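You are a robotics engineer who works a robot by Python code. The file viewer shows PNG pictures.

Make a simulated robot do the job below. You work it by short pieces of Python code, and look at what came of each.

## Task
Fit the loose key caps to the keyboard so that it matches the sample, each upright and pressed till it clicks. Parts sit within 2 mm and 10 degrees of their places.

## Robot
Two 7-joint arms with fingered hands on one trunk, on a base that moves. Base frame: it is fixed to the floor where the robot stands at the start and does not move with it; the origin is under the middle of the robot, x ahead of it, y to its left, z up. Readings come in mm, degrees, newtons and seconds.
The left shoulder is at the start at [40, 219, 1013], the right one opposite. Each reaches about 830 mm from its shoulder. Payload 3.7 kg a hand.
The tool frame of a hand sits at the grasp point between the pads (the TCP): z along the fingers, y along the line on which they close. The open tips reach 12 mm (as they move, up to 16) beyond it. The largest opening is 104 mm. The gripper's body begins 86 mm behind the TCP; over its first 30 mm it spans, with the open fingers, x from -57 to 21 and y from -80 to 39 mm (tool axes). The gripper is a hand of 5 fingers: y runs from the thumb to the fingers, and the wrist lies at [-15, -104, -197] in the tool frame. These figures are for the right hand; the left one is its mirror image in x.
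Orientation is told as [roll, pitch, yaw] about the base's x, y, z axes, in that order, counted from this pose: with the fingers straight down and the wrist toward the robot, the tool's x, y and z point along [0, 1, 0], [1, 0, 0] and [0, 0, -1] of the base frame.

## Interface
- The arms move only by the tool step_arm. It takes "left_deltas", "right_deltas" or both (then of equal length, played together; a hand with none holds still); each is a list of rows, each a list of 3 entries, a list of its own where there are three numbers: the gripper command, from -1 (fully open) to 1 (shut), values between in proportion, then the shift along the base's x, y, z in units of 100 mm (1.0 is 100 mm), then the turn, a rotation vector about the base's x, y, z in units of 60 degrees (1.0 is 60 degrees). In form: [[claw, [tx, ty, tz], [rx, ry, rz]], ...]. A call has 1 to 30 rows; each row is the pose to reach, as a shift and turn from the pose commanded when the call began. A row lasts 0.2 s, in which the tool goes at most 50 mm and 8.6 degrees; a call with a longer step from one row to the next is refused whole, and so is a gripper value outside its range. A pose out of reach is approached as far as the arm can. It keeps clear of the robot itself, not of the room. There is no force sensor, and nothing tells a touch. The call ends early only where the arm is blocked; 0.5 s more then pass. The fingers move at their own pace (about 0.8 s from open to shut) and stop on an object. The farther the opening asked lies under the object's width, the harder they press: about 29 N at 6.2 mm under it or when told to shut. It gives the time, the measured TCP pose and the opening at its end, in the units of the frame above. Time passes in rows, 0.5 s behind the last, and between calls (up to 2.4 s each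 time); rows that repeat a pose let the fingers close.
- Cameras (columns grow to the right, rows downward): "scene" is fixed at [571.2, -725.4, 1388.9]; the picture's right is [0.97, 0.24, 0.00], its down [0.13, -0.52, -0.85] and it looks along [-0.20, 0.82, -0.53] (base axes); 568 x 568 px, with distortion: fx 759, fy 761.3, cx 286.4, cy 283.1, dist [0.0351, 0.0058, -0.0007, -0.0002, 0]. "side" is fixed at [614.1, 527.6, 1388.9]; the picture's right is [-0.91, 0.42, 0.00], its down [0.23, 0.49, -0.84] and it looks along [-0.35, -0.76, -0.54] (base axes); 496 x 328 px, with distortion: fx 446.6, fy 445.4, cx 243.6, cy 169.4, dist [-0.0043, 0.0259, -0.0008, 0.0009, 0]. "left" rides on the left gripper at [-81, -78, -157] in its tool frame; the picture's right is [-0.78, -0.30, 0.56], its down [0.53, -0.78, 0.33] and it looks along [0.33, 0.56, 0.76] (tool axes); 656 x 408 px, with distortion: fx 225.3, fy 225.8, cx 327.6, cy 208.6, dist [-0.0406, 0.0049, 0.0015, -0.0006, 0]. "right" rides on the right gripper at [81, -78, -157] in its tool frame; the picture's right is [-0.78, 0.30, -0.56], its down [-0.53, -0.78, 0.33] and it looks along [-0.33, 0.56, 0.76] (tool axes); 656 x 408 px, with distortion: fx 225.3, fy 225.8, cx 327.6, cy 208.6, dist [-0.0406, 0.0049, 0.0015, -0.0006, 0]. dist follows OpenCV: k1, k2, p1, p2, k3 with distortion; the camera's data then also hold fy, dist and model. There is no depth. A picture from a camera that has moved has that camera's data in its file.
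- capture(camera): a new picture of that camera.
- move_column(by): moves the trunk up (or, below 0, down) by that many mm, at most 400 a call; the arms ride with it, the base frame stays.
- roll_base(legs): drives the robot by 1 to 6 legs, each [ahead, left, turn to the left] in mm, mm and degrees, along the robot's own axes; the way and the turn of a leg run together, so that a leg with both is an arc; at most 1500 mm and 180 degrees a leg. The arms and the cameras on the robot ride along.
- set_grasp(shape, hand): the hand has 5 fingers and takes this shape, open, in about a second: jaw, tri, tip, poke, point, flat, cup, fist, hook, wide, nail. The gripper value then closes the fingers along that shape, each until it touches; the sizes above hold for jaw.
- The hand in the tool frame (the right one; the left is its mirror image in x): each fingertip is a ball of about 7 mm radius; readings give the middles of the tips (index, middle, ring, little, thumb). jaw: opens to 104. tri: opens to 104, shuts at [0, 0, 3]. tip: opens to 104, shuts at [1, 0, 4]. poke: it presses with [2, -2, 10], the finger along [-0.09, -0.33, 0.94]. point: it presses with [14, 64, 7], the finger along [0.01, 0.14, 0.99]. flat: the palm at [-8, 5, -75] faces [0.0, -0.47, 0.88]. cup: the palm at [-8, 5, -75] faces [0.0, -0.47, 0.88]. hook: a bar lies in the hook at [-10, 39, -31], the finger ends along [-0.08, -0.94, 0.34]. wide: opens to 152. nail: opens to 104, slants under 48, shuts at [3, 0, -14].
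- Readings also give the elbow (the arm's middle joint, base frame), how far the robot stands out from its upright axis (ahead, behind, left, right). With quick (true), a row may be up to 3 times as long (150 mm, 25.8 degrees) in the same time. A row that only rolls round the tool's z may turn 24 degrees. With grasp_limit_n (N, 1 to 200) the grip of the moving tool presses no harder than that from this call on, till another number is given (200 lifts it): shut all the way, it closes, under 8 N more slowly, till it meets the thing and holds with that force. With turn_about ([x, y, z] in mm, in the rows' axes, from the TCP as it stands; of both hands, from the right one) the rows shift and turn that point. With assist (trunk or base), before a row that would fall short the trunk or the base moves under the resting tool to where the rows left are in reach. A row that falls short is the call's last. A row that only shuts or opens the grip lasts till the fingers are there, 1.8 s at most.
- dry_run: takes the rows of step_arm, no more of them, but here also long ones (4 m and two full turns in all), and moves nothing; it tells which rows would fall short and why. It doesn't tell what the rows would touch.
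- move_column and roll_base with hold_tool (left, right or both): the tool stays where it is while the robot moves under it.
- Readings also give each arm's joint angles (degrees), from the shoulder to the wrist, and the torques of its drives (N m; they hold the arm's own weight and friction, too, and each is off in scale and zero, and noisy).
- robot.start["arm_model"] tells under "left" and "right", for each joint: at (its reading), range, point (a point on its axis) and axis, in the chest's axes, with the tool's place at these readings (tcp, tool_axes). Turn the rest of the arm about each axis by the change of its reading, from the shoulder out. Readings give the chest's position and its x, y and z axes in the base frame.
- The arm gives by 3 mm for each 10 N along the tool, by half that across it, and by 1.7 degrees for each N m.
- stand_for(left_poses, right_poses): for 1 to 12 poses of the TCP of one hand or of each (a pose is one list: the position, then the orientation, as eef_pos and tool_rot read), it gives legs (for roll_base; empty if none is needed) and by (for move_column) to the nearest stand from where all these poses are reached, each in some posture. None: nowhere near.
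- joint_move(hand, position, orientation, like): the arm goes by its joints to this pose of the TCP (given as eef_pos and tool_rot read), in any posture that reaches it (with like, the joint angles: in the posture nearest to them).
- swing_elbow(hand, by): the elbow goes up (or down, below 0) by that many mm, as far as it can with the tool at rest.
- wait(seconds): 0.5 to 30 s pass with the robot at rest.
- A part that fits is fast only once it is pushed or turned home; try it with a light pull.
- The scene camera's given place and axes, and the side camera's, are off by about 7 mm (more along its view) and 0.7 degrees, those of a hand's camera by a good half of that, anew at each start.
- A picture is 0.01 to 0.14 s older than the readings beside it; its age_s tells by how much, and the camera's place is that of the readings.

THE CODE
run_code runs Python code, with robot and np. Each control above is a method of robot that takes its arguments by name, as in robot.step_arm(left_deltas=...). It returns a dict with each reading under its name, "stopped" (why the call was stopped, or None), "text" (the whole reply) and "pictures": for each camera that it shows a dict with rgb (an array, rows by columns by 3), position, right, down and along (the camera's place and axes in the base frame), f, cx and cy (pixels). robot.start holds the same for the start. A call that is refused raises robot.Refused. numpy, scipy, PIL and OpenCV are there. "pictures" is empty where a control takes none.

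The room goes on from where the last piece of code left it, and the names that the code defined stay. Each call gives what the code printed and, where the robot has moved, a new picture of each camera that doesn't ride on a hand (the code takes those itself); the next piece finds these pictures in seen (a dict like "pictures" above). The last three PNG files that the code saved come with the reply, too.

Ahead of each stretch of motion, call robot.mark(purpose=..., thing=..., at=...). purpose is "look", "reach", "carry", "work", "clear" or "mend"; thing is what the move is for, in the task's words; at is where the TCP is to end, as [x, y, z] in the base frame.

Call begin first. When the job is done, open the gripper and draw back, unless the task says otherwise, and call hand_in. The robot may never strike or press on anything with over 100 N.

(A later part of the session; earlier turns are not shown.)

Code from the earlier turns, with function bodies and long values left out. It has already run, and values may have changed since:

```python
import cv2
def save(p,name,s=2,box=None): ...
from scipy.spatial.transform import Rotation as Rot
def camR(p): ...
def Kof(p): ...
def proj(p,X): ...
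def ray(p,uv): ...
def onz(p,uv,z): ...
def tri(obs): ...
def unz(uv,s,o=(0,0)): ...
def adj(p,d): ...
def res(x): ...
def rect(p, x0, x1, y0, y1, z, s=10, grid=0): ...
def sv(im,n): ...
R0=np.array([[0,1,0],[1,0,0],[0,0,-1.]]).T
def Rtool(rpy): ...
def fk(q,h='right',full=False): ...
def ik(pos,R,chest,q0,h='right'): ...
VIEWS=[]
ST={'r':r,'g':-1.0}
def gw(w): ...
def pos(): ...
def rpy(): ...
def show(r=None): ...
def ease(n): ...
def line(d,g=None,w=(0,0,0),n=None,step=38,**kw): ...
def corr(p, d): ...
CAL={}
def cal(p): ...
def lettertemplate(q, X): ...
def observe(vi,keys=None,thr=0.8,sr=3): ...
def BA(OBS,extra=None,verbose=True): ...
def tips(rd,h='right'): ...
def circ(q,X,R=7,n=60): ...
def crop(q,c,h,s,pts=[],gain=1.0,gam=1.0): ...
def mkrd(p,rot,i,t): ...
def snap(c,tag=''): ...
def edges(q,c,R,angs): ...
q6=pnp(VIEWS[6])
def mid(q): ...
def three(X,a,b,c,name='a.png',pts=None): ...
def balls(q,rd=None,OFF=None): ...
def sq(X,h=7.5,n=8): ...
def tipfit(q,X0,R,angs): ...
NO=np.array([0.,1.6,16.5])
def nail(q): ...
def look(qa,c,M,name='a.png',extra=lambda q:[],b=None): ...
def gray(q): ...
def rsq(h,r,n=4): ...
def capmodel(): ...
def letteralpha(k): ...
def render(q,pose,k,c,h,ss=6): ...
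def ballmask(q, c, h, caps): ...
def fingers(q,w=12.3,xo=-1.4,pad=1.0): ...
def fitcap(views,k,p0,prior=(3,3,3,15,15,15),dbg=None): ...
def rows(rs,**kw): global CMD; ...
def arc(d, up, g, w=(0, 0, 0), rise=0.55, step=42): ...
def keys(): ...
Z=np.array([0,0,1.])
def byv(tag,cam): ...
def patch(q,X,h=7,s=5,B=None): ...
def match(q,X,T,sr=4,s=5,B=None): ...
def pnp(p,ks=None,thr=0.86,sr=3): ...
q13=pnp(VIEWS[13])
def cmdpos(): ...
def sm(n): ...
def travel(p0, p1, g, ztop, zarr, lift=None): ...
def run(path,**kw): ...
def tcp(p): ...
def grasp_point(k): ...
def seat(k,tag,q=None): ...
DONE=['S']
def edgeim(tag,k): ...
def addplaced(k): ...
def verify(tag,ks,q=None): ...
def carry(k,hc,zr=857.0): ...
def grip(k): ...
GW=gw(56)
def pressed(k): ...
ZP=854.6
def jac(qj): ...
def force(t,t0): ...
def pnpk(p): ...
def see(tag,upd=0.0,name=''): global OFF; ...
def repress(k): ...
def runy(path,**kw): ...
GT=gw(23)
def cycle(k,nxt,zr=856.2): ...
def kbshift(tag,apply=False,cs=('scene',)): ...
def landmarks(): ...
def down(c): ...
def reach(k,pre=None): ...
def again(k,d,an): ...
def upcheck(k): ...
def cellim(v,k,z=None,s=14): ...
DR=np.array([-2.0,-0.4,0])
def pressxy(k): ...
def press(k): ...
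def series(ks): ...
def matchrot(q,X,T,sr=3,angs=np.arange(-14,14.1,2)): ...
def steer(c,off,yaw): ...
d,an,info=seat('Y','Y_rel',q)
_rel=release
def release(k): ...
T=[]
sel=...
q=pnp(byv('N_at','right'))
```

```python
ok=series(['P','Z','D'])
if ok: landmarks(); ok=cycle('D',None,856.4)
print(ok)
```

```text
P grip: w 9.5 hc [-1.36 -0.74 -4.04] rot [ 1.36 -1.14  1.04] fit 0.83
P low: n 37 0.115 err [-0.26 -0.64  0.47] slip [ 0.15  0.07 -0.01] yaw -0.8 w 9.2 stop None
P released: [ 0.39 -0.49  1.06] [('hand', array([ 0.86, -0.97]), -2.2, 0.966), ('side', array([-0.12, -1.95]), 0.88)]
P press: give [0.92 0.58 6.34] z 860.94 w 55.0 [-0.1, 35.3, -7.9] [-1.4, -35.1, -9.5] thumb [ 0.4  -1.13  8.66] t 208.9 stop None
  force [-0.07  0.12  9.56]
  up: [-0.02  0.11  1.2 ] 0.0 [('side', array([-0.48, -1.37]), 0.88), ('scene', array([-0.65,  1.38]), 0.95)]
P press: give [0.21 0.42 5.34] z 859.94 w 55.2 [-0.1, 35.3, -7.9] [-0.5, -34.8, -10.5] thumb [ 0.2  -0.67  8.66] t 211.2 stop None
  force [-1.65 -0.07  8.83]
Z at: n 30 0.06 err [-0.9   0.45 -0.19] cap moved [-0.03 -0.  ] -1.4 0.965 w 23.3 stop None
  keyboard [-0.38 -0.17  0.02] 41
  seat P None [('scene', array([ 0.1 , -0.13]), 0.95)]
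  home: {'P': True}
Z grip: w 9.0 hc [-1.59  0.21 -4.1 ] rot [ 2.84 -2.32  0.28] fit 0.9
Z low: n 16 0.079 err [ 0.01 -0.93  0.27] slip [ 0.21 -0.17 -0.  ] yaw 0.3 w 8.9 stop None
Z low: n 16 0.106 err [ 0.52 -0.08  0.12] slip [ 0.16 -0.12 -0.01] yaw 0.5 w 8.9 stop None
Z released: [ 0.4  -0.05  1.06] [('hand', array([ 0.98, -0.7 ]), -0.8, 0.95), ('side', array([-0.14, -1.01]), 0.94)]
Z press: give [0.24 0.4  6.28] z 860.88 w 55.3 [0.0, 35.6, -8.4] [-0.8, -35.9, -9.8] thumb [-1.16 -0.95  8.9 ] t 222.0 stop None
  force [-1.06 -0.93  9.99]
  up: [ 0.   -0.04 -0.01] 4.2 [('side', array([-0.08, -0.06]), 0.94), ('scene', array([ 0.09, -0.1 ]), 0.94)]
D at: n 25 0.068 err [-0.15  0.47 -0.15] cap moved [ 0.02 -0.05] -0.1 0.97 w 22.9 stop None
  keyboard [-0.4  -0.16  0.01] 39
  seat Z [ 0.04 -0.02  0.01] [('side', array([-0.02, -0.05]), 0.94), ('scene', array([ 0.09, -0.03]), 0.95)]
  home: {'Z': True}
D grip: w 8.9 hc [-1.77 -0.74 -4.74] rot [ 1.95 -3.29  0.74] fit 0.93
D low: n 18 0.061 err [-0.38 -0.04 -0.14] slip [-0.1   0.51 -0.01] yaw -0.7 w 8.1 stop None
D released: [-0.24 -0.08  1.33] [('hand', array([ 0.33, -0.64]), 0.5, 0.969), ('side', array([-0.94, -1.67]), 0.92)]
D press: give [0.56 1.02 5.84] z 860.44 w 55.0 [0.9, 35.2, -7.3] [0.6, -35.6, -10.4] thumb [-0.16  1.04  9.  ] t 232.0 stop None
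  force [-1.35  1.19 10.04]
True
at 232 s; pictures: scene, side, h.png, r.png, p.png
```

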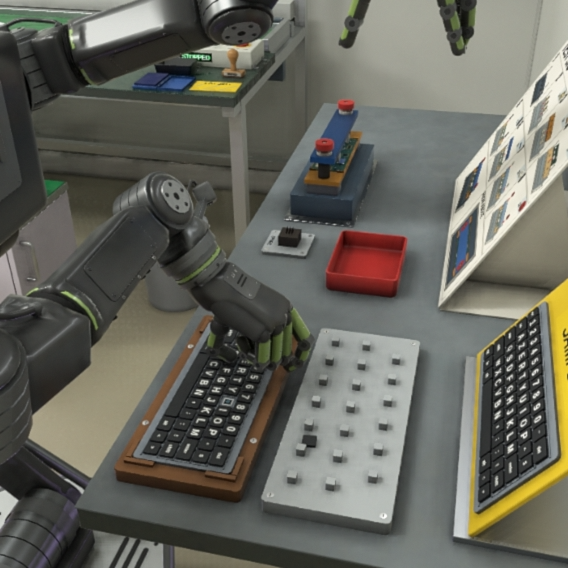

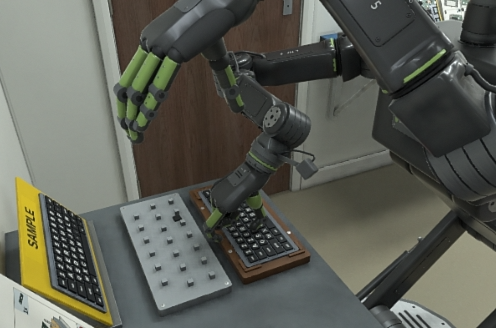

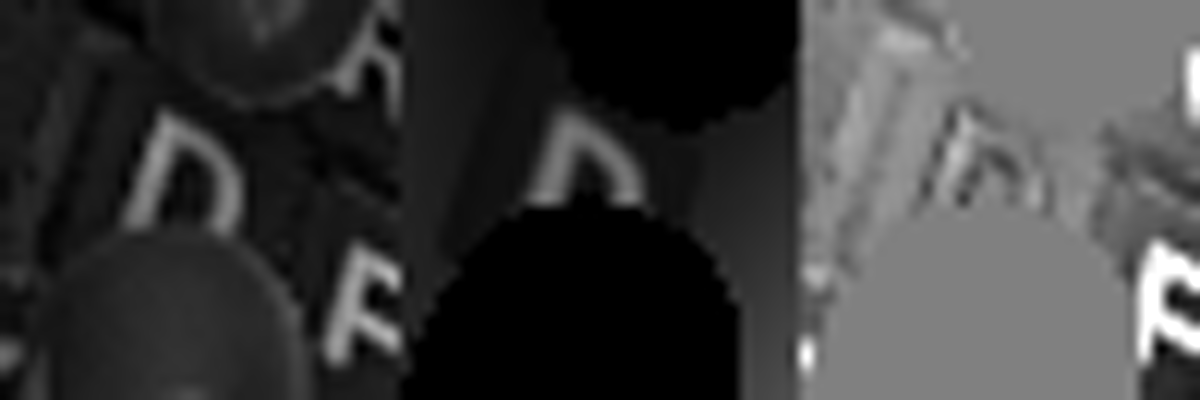

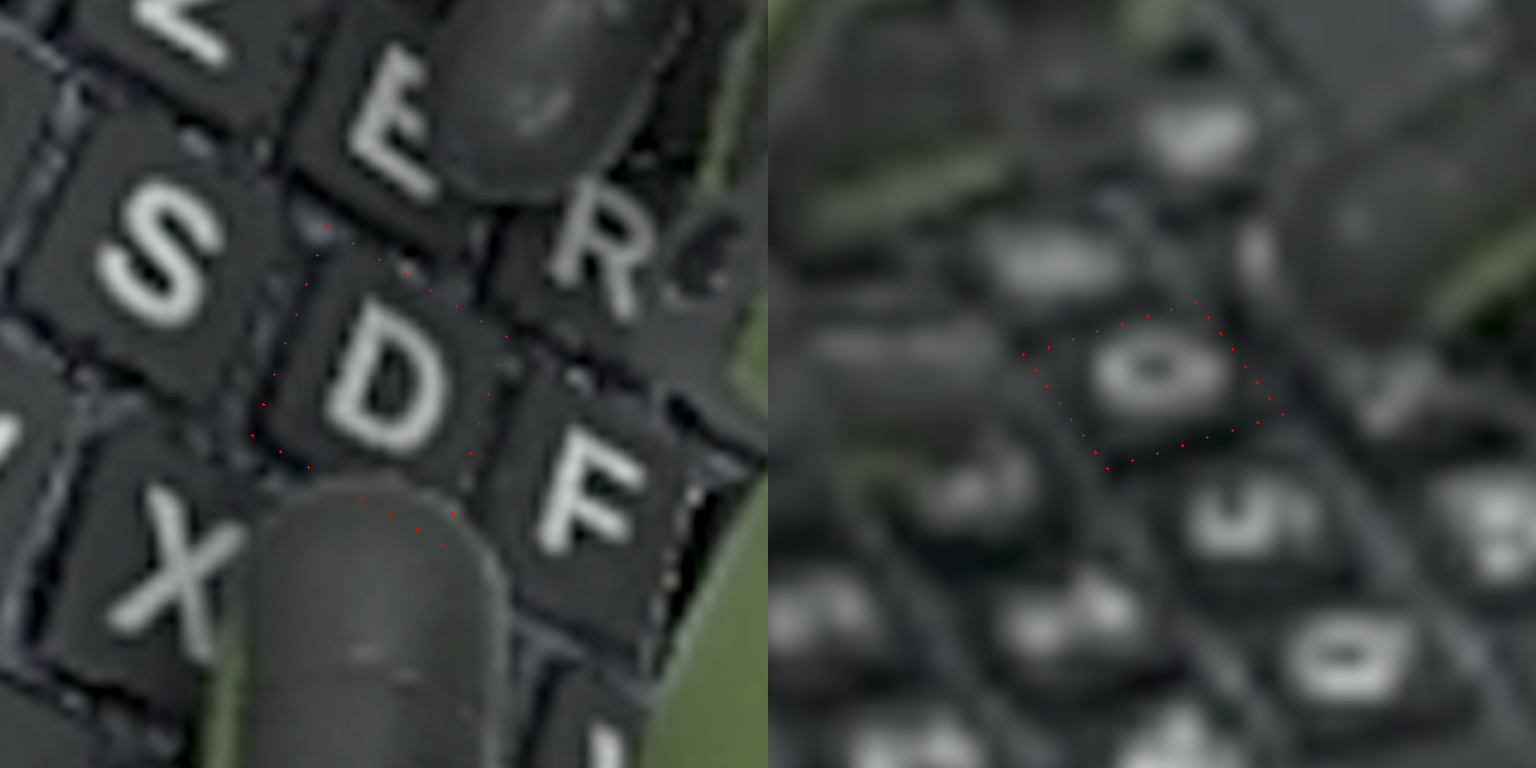

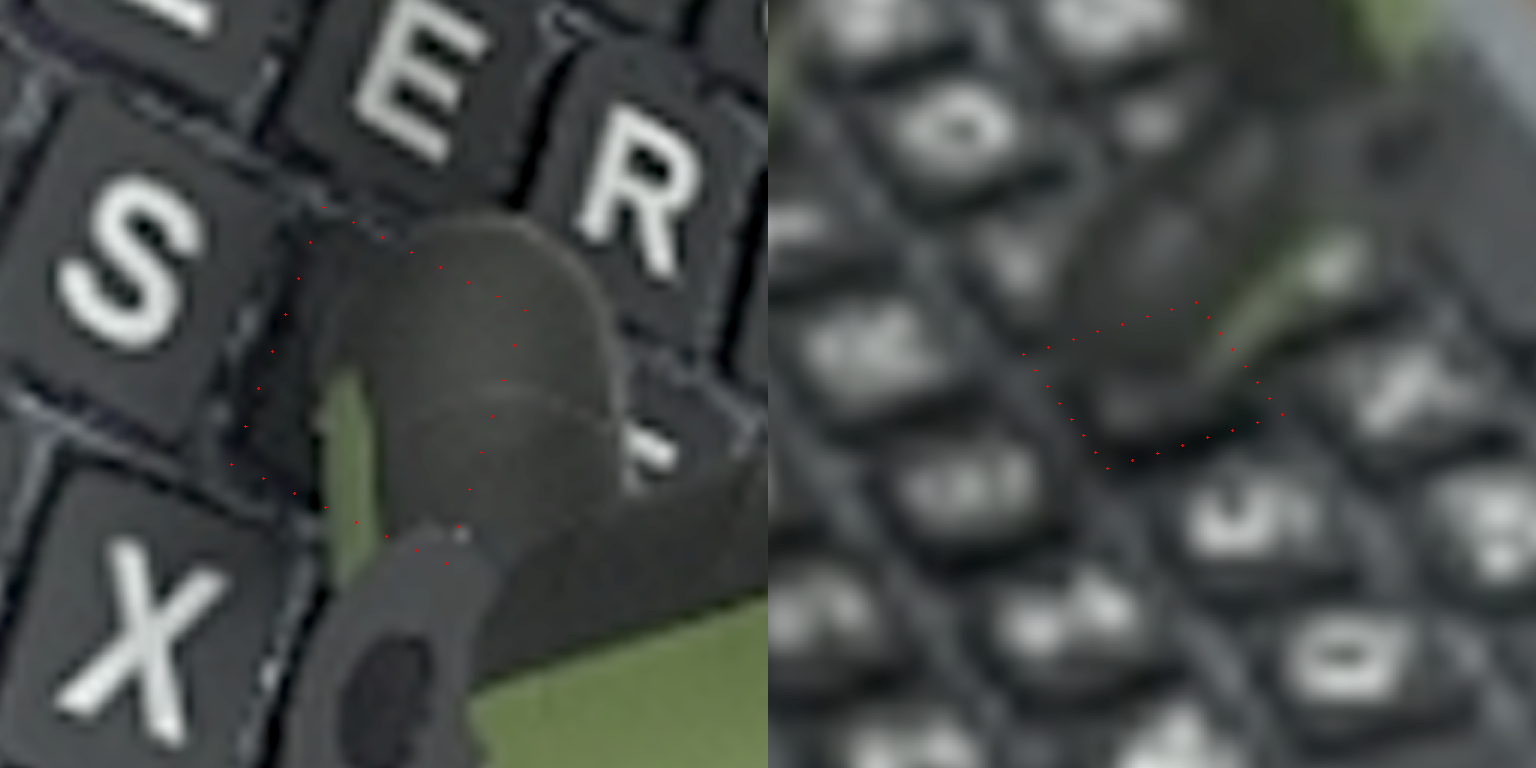

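```python
robot.mark(purpose='clear',thing='key cap D',at=tcp(np.r_[cmdpos()[:2],874]))
d,an=upcheck('D')
vs=cal(byv('D_up','scene')); vd=cal(byv('D_up','side')); qN=pnp(byv('N_at','right'))
def tz(k_xy,views,zs,h=8,ref=None):
    pass
x,e=fitcap([(qN,22,[],1),(vs,10,[],1)],None,np.array([444.2,-152.2,845,0,0,6.]),prior=(3,3,3,1,1,10),dbg='b.png'); print('U',x,e)
sv(np.vstack([rect(vs,405,545,-290,-110,z,5,10) for z in (842.2,)]),'a.png')
sv(np.hstack([rect(v,465,490,-185,-120,850.8,10,10) for v in (qN,vs)]),'c.png')
```

```text
up: [-0.18  0.17  1.25] -4.0 [('hand', array([-0.03, -0.27]), -4.0, 0.834), ('side', array([-0.86, -1.37]), 0.89), ('scene', array([-0.64,  1.68]), 0.91)]
U [ 444.62 -152.32  844.94   -4.55    6.82    4.81] 1.8383657063000882
at 233 s; pictures: scene, side, b.png, a.png, c.png
```

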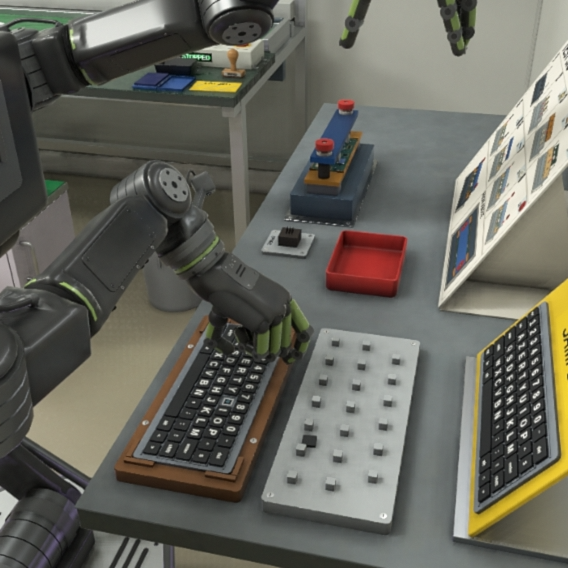

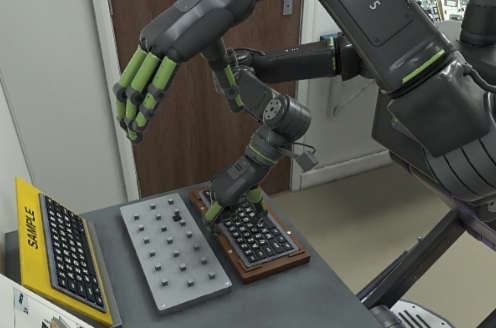

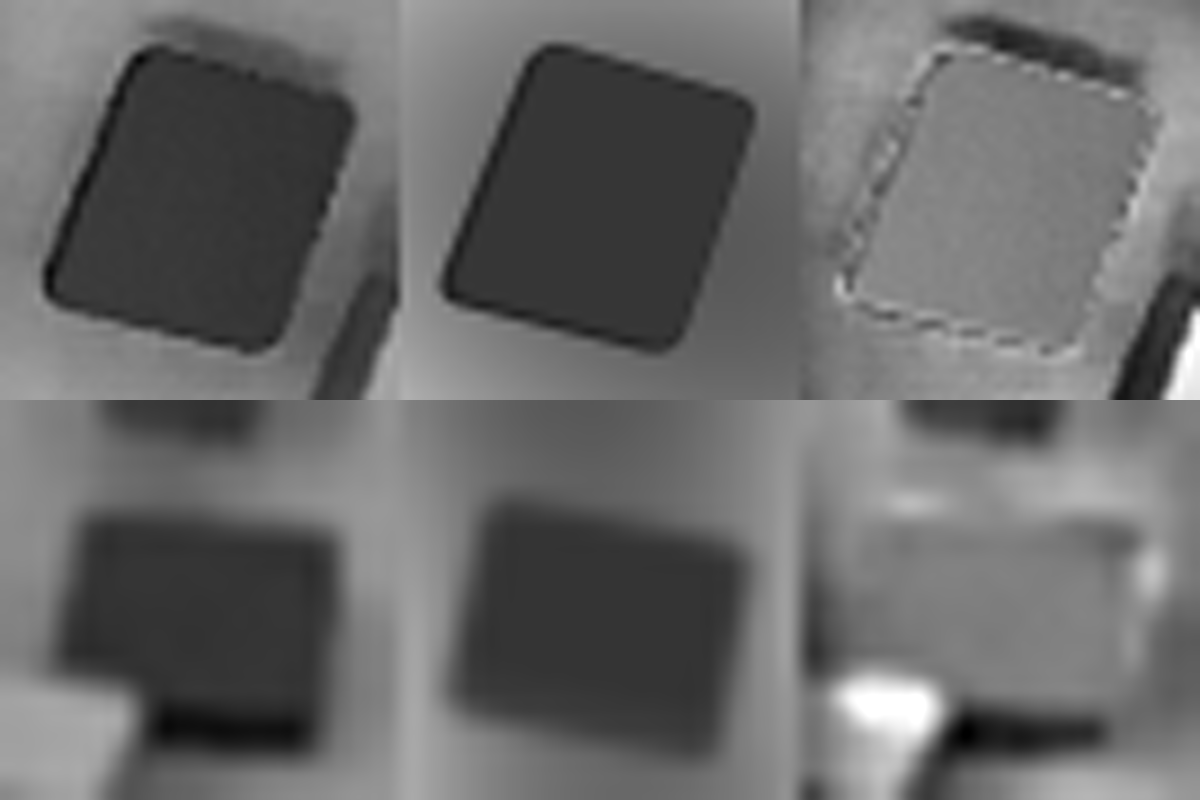

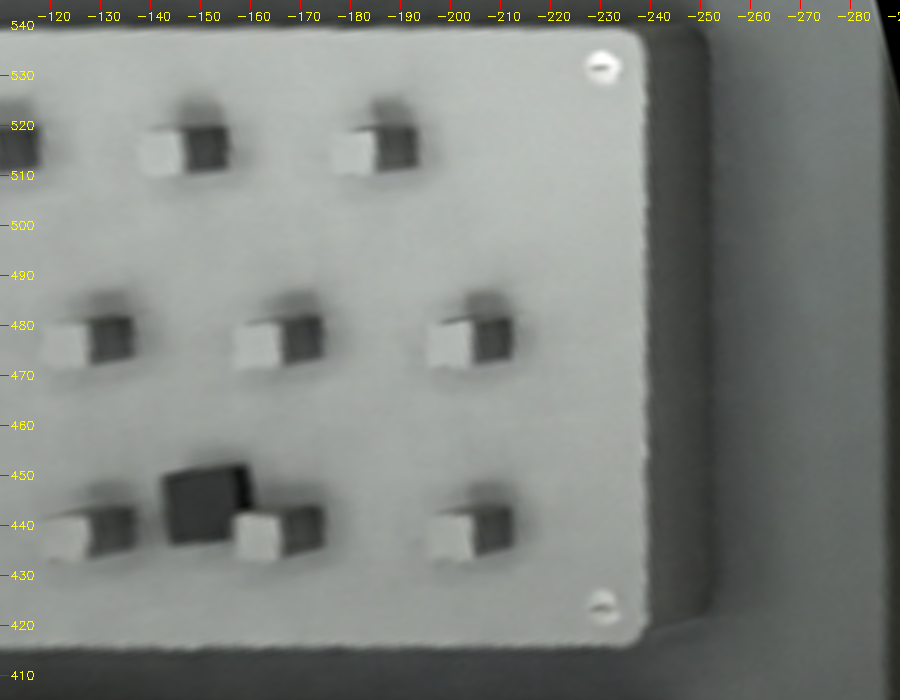

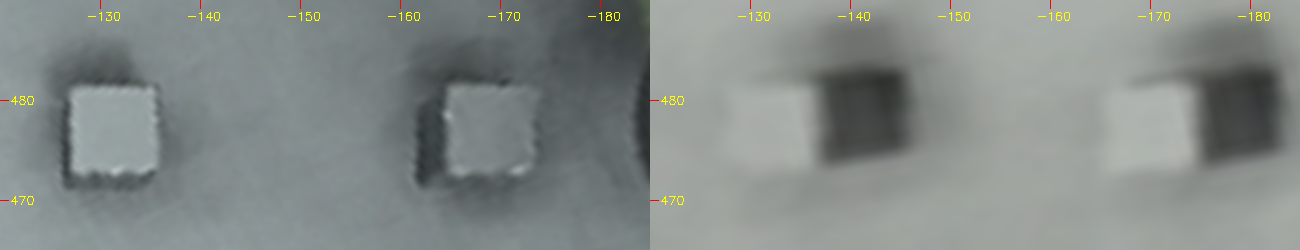

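```python
q=again('D',d,an); print(force(q,byv('D_rel','right')))
robot.mark(purpose='clear',thing='key cap D',at=tcp(np.r_[cmdpos()[:2],874]))
d,an=upcheck('D')
v8=cal(VIEWS[8]); TCP8=mid(q6)+[0,0,3.3]   # tool origin in the cap frame
def tool2(X): return TCP8+np.array(X,float)@Rtool([.1,.1,0]).T
im=crop(v8,(165,110),100,6,gam=0.7)
for xt,col in ((-48,(255,0,0)),):
    for y in range(-40,61,20):
        for z in range(-100,-19,20):
            u=(proj(v8,tool2((xt,y,z)))[0]-[65,10])*6; cv2.circle(im,tuple(np.round(u).astype(int)),3,col,-1); cv2.putText(im,f'{y},{z}',(int(u[0])+4,int(u[1])),0,0.4,(255,255,0),1)
sv(im,'a.png')
print(onz(vs,[(327,287),(396,295)],826.7),onz(vs,[(207,316),(303,327),(115,470),(240,490)],841.5))
```

```text
D press: give [-0.39  0.66  5.66] z 860.26 w 55.7 [0.9, 35.2, -7.3] [-0.6, -35.3, -10.1] thumb [-0.86 -0.8   8.46] t 234.5 stop None
[-3.32 -1.42 10.91]
  up: [ 0.15 -0.03 -0.  ] -3.4 [('side', array([ 0.2 , -0.01]), 0.88), ('scene', array([ 0.1, -0. ]), 0.9)]
[[399.29 167.76 826.7 ]
 [495.88 168.99 826.7 ]] [[ 266.41   41.1   841.5 ]
 [ 392.75   45.4   841.5 ]
 [ 265.77 -234.84  841.5 ]
 [ 394.03 -231.31  841.5 ]]
at 235 s; pictures: scene, side, p.png, a.png
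```

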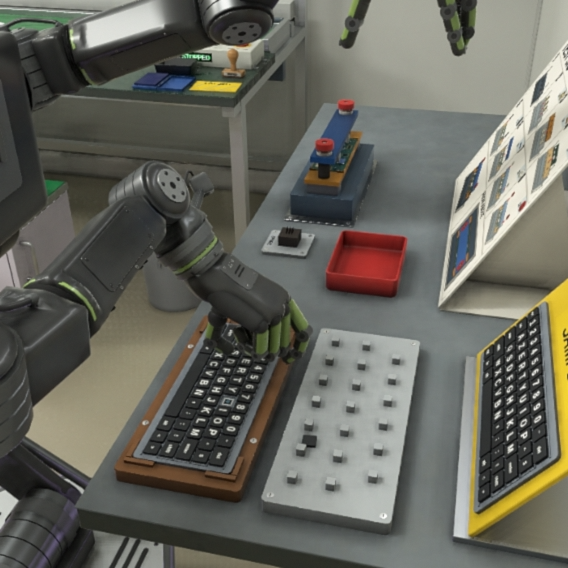

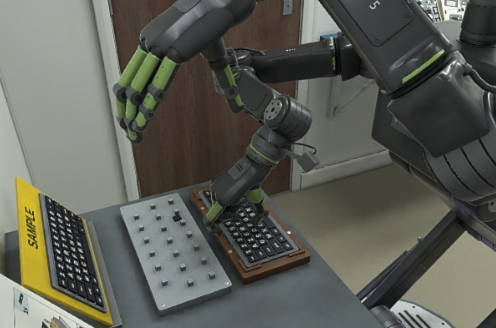

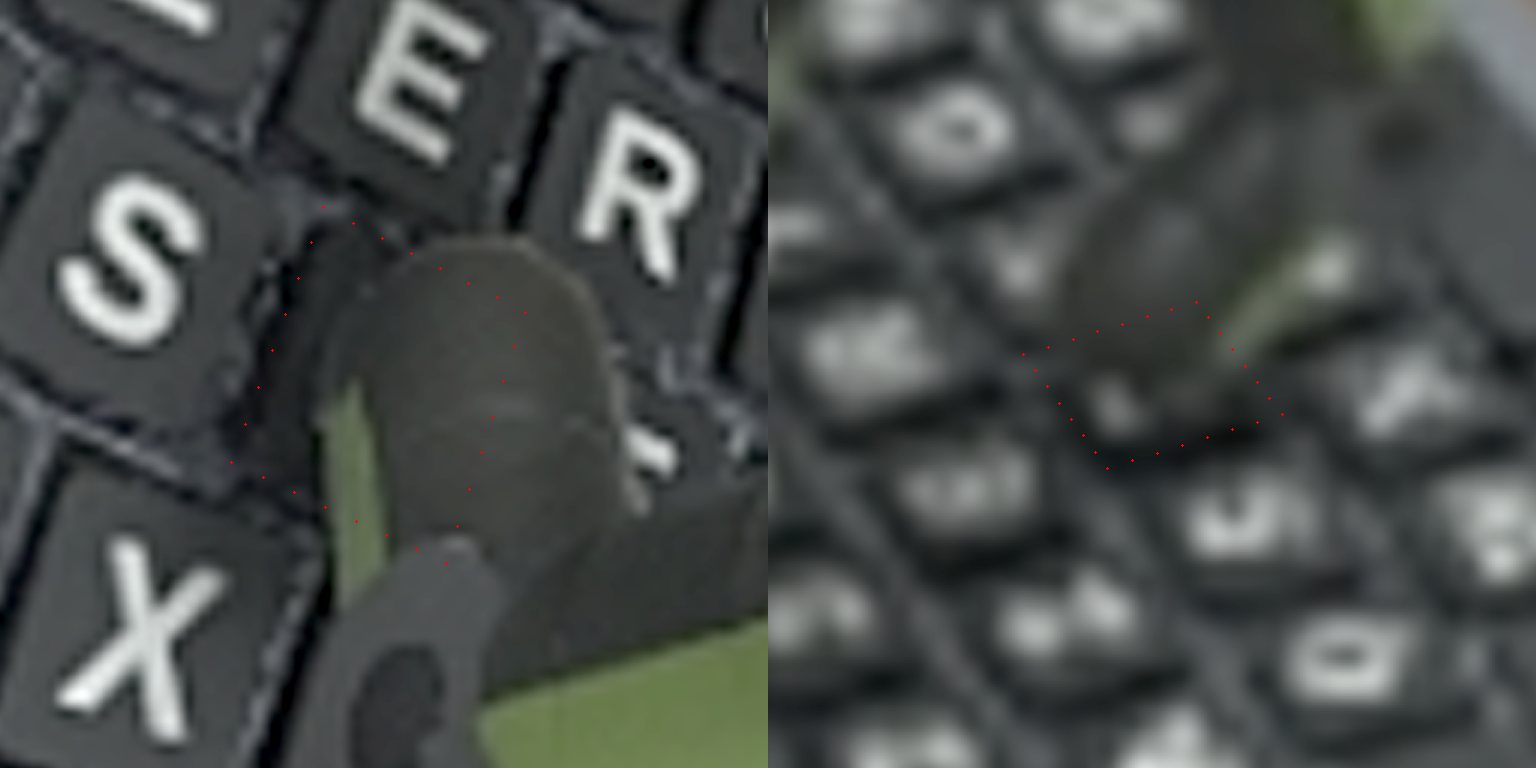

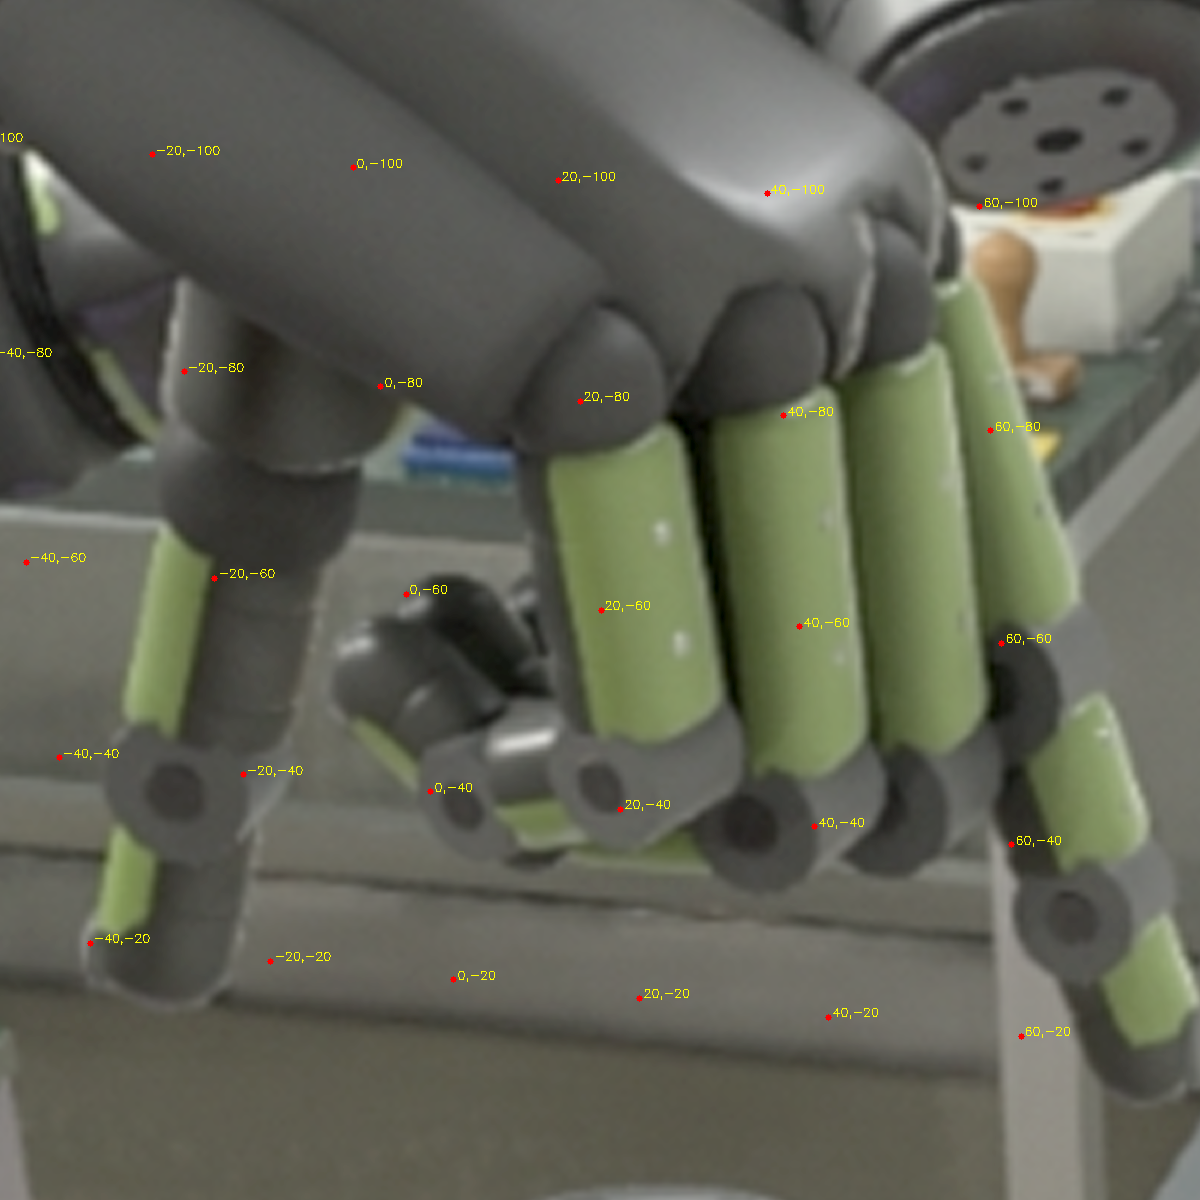

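```python
landmarks()
RC=Rot.identity()   # commanded turn from the rest orientation
AN=np.array([1.6,0,-13.2]); AB=np.array([0.1,0,3.5])
def tcmd(): return cmdpos()-NO+np.array([0,0,3.3])
def ori(roll=0,yaw=0): return Rot.from_euler('z',yaw,degrees=True)*Rot.from_euler('x',roll,degrees=True)
def mk(path,a):
    t0=tcmd(); return [(g,np.array(p,float)-R.as_matrix()@R0@a-t0,np.degrees((R*RC.inv()).as_rotvec())) for g,p,R in path]
def runp(path,a,**kw):
    global RC
    r=rows(mk(path,a),**kw); 
    if r['stopped']: print('STOPPED',r['stopped'])
    RC=path[-1][2]; return r
def dry(path,a):
    print(robot.dry_run(right_deltas=[[float(g),[float(v)/100 for v in d],[float(v)/60 for v in w]] for g,d,w in mk(path,a)])['text'])
PEG=np.array([477.4,-207.2,852.35])
path=[(0,PEG+[0,0,40],ori(0))]+[(0,PEG+[0,0,40-0.4*a],ori(a)) for a in (15,30,45,55)]+[(0,PEG,ori(55)),(0,PEG+[0,0,20],ori(55))]
path+=[(0,PEG+[0,0,25]+s_*np.array([-21,127,0]),ori(55-113*s_)) for s_ in np.linspace(0.1,1,10)]+[(0,[456,-80,851.5],ori(-58))]
dry(path,AB)
qj=np.array(ST['r']['right_joint angles']); ch=np.array(ST['r']['chest position'])
for g,p,R in path:
    qj,e,el=ik(np.array(p)+[3,-3,-2],R.as_matrix()@R0,ch,qj); print(qj.round(0),round(e,1),el.round(0))
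```

```text
every row is in reach
right fingertips at the last pose, as now bent (base frame): [[494.0, -73.0, 852.0], [455.0, -45.0, 881.0], [452.0, -46.0, 899.0], [450.0, -47.0, 911.0], [423.0, -72.0, 852.0]]
[  92.   48.  -92.   99. -119.   67. -122.] 0.0 [ 177. -441. 1090.]
[  87.   54.  -88.   98. -111.   54. -125.] 0.0 [ 151. -464. 1074.]
[  78.   59.  -82.   95.  -99.   43. -132.] 0.0 [ 128. -479. 1050.]
[  61.   60.  -65.   91.  -83.   37. -146.] 0.0 [ 109. -482. 1007.]
[  43.   54.  -42.   87.  -79.   42. -155.] 0.0 [  96. -467.  950.]
[  37.   50.  -34.   86.  -83.   45. -157.] 0.0 [  93. -454.  925.]
[  39.   50.  -33.   87.  -85.   47. -154.] 0.0 [  95. -455.  929.]
[  52.   55.  -50.   93.  -95.   45. -141.] 0.0 [ 111. -470.  974.]
[  67.   56.  -67.   97. -105.   47. -129.] 0.0 [ 131. -470. 1015.]
[  79.   52.  -80.  100. -114.   54. -120.] 0.0 [ 156. -458. 1046.]
[  88.   47.  -90.  101. -120.   62. -115.] 0.0 [ 182. -435. 1074.]
[  95.   39.  -98.  101. -122.   69. -111.] 0.0 [ 208. -402. 1103.]
[ 100.   30. -106.   99. -122.   76. -108.] 0.0 [ 231. -360. 1130.]
[ 104.   20. -113.   95. -120.   82. -108.] 0.0 [ 247. -309. 1151.]
[ 106.   10. -118.   89. -118.   88. -109.] 0.0 [ 256. -256. 1160.]
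[ 105.    1. -122.   83. -117.   94. -113.] 0.0 [ 260. -205. 1155.]
[ 102.   -7. -125.   75. -119.  100. -118.] 0.0 [ 258. -161. 1135.]
[  98.   -8. -125.   73. -122.  100. -117.] 0.0 [ 261. -160. 1114.]
at 235 s; pictures: scene, side
```

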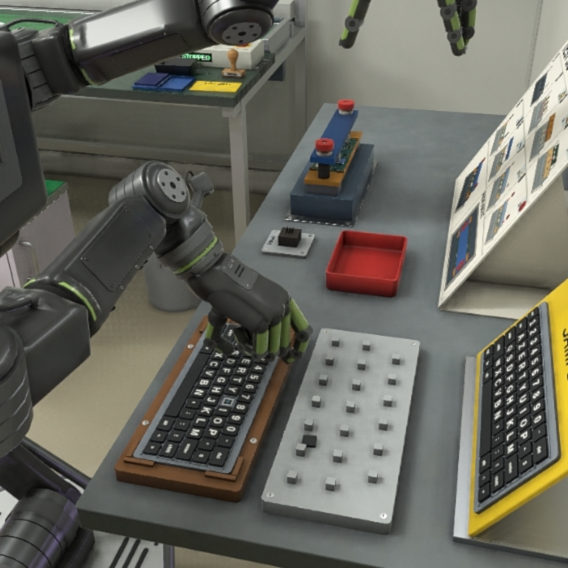

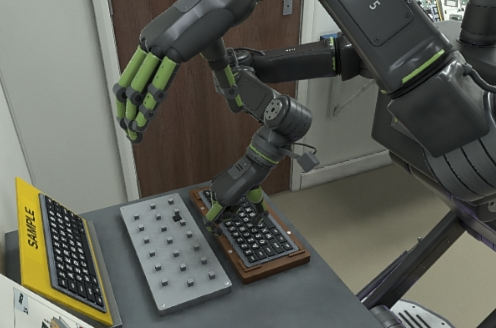

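```python
Rr=camR(q13)@Rtool([.1,.1,0])
DT=Rr@np.array([-5.8,6.8,9.0]); WSH=(CAL['right'][:3]-DT)@camR(q13); print(WSH)
def cal(p):
    if p['cam']!='right': return corr(p,CAL[p['cam']])
    q=corr(p,np.r_[DT,CAL['right'][3:]]); q['position']=q['position']+WSH; return q
def toolR(q): return camR(q).T@CRT
CRT=camR(q13)@Rtool([.1,.1,0])
def toolpt(q,a): return mid(q)+toolR(q)@(np.array(a)-[0,0,3.3])
def rp(q): return Rot.from_matrix(toolR(q)@R0.T).as_euler('xyz',degrees=True)
U0=np.array([444.5,-152.3,844.9]); tg=np.r_[U0[:2]+[0.4,0],851.5]; p0=cmdpos()
robot.mark(purpose='reach',thing='key cap U (face down)',at=tcp(tg))
pp=travel(np.r_[p0[:2],874],tg,GT,873,866); n=len(pp)
runp([(g,p,ori(0,5*min(1,(i+1)/(n-2)))) for i,(g,p) in enumerate(pp)],AN); show()
q=pnp(snap('right','U_at')); c=snap('side','U_at'); print(q['n'],q['rms'],toolpt(q,AN)-tg,rp(q))
look(q,c,U0,extra=lambda q:[proj(q,sq(U0))])
x,e=fitcap([(q,16,fingers(q,18.5,-0.2),1)],None,np.r_[U0,0,0,5.],prior=(3,3,.1,.2,.2,10)); print(x,e)
print(verify('U_at',DONE[:0]))
```

```text
[-3.86  2.44  4.56]
t 237.3 pos [447.5, -156.1, 833.6] rot [0.0, 0.1, 4.9] w 22.9 idx [2.3, 19.2, -13.9] th [1.9, -18.3, -14.8] stop None
34 0.064 [ 0.08 -0.36  0.18] [0.14 0.17 4.9 ]
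[ 444.12 -152.39  844.91   -0.12   -0.1     4.87] 1.0627588171423337
  keyboard [-0.34 -0.32  0.01] 27
{}
at 237 s; pictures: scene, side, a.png
```

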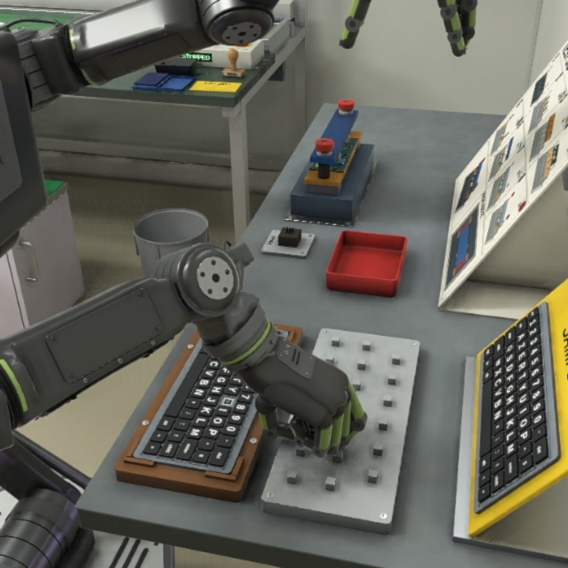

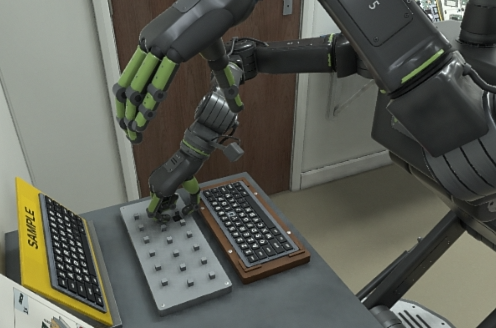

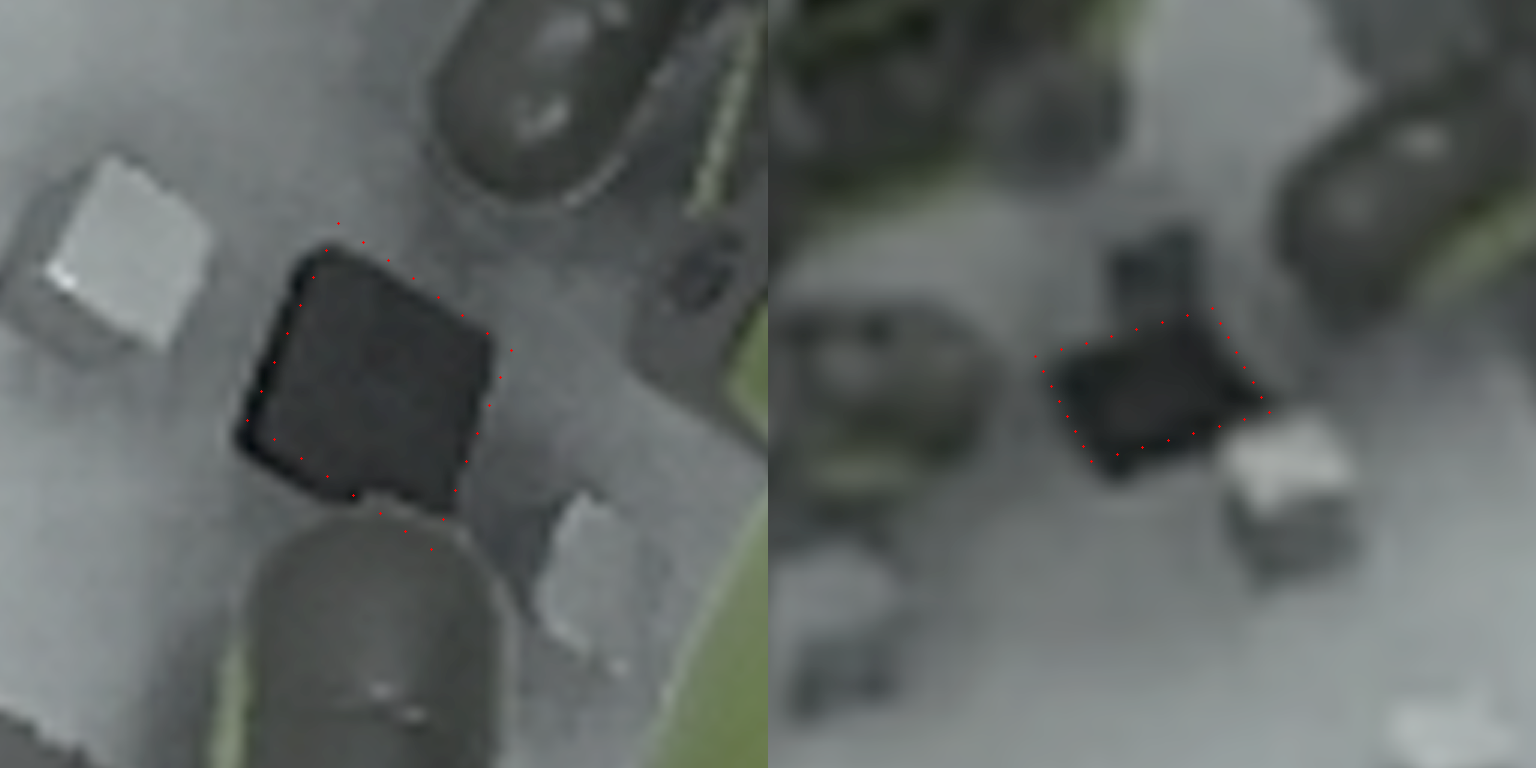

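```python
R5=ori(0,5); g0=np.r_[tg[:2]+[-0.2,0.2],849.1]
runp([(GT,g0,R5),(1,g0,R5)],AN,grasp_limit_n=5); show()
q=pnp(snap('right','U_grip')); print(toolpt(q,AN)-g0)
robot.mark(purpose='carry',thing='key cap U (face down)',at=tcp(np.r_[PEG[:2],858]))
if 7.5<ST['r']['right_width']<12:
    runp([(1,g0+Z*4,R5),(1,g0+Z*11,R5),(1,g0+Z*17,ori(0,3))],AN); show()
q2=pnp(snap('right','U_lift')); c=snap('side','U_lift'); n_=toolpt(q2,AN); print(n_)
look(q2,c,n_+[-1.5,0,-4.4])
x,e=fitcap([(q2,16,fingers(q2),1)],None,np.r_[n_+[-1.5,0,-4.4],0,0,3.],prior=(3,3,.1,3,3,10),dbg='b.png'); print(x,x[:3]-n_,e)
```

```text
t 238.8 pos [447.2, -156.4, 831.0] rot [0.0, 0.1, 4.9] w 8.7 idx [4.2, 11.4, -13.5] th [3.6, -14.1, -15.3] stop None
[-0.15 -0.12  0.13]
t 239.9 pos [447.7, -155.7, 848.2] rot [0.2, 0.2, 3.2] w 9.0 idx [2.6, 11.0, -12.8] th [3.6, -14.1, -15.3] stop None
[ 444.87 -151.76  866.15]
[ 443.72 -151.72  861.75   -1.77   -2.29    2.66] [-1.14  0.03 -4.4 ] 0.49459744967883423
at 240 s; pictures: scene, side, a.png, b.png
```

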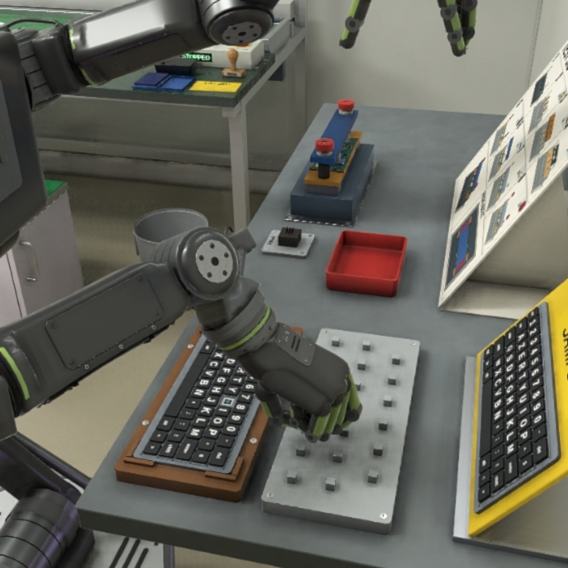

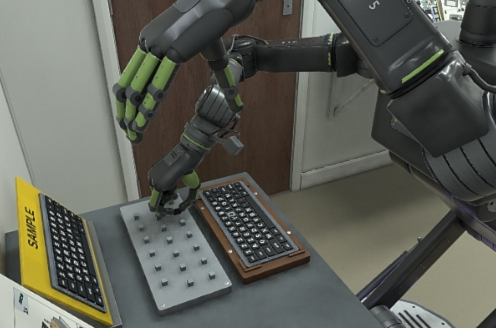

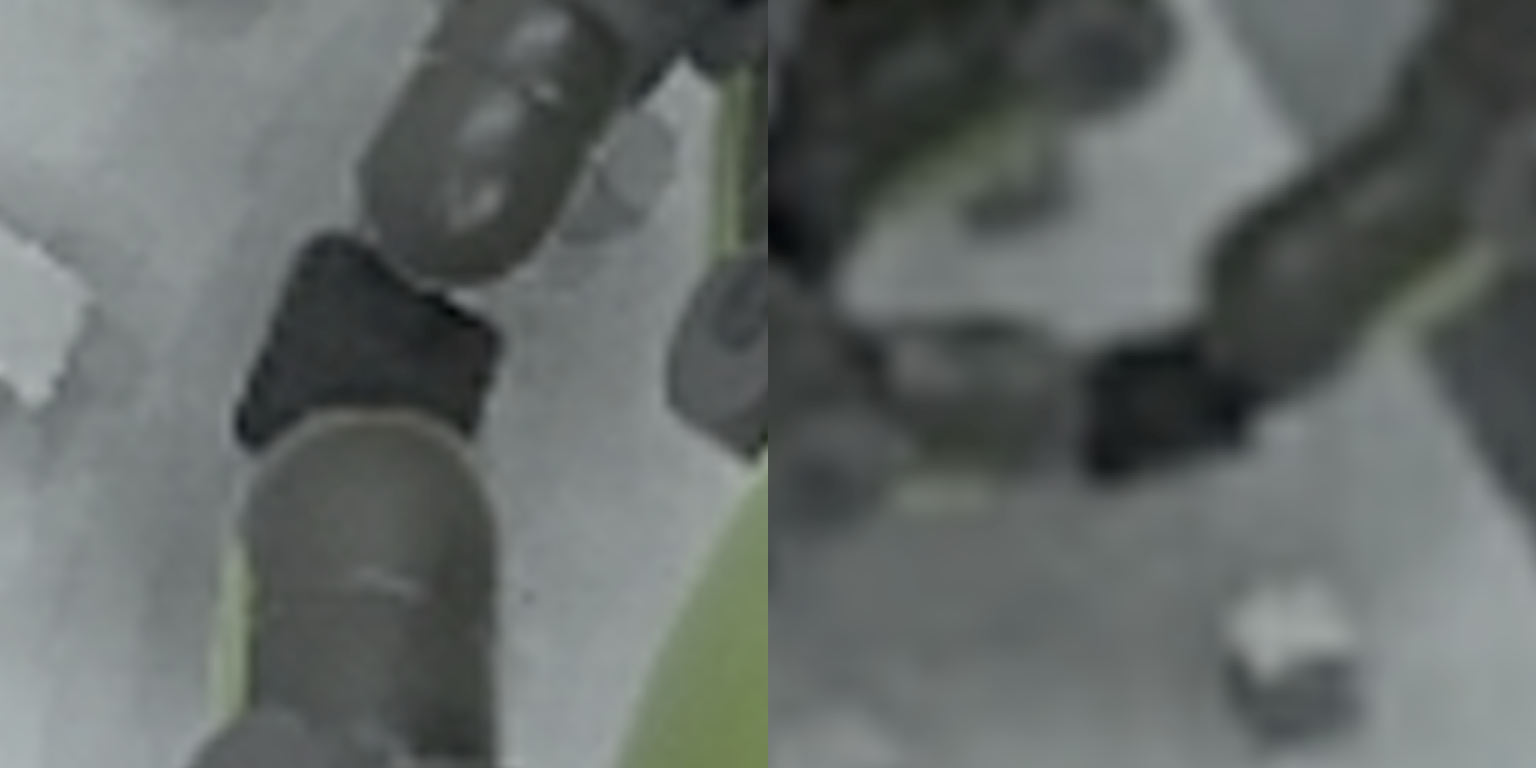

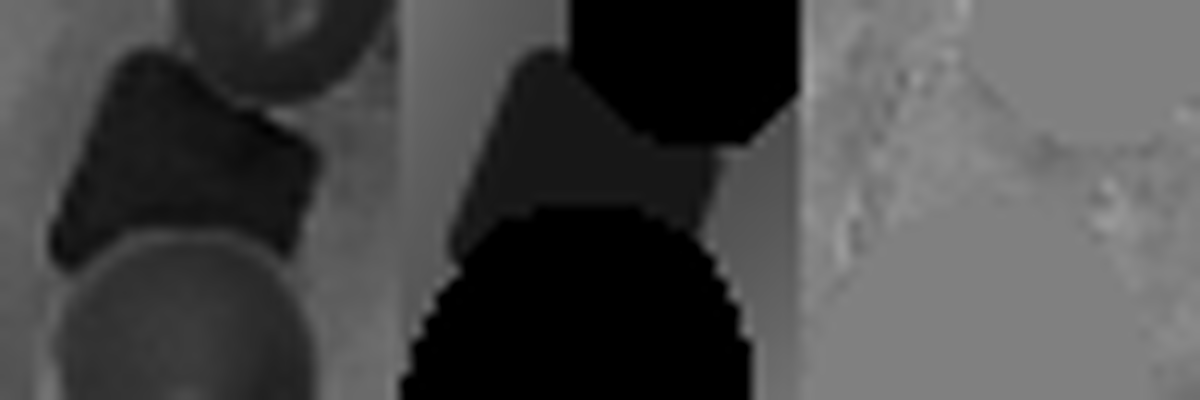

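```python
tg=np.array([478.5,-207.2,858.0]); p0=g0+Z*17
pp=travel(p0,tg,1,868,864); n=len(pp)
runp([(g,p,ori(0,3*max(0,1-(i+1)/3))) for i,(g,p) in enumerate(pp)],AN); show()
q=pnp(snap('right','U_peg')); n_=toolpt(q,AN); x,e=fitcap([(q,16,fingers(q),1)],None,np.r_[n_+[-1.2,0,-4.4],0,0,0.],prior=(3,3,.1,3,3,10)); print(q['n'],n_-tg,x,e)
if np.abs(x[:2]-PEG[:2]).max()<1.3 and abs(n_[2]-tg[2])<0.9:
    runp([(GT,tg,ori())],AN); show()
    q=pnp(snap('right','U_peg2')); c=snap('side','U_peg2')
    x,e=fitcap([(q,16,fingers(q,18.5,-0.2),1)],None,np.r_[PEG[:2],853.7,0,0,0.],prior=(3,3,.1,1,1,10),dbg='b.png'); print(x,e)
    look(q,c,x[:3],extra=lambda q:[proj(q,sq(np.r_[PEG[:2],853.7]))])
```

```text
t 241.1 pos [482.0, -212.8, 840.4] rot [0.0, -0.1, -0.1] w 9.0 idx [2.6, 11.0, -12.8] th [3.6, -14.1, -15.3] stop None
13 [0.65 0.04 0.4 ] [ 477.77 -207.01  854.01   -0.05   -4.04   -0.26] 0.569841483917698
t 242.4 pos [481.8, -212.8, 840.1] rot [0.0, -0.1, -0.1] w 22.5 idx [2.1, 18.7, -12.6] th [3.5, -19.9, -15.2] stop None
[ 477.68 -207.48  853.73   -1.11   -0.81    1.01] 0.6623946584930188
at 242 s; pictures: scene, side, b.png, a.png
```

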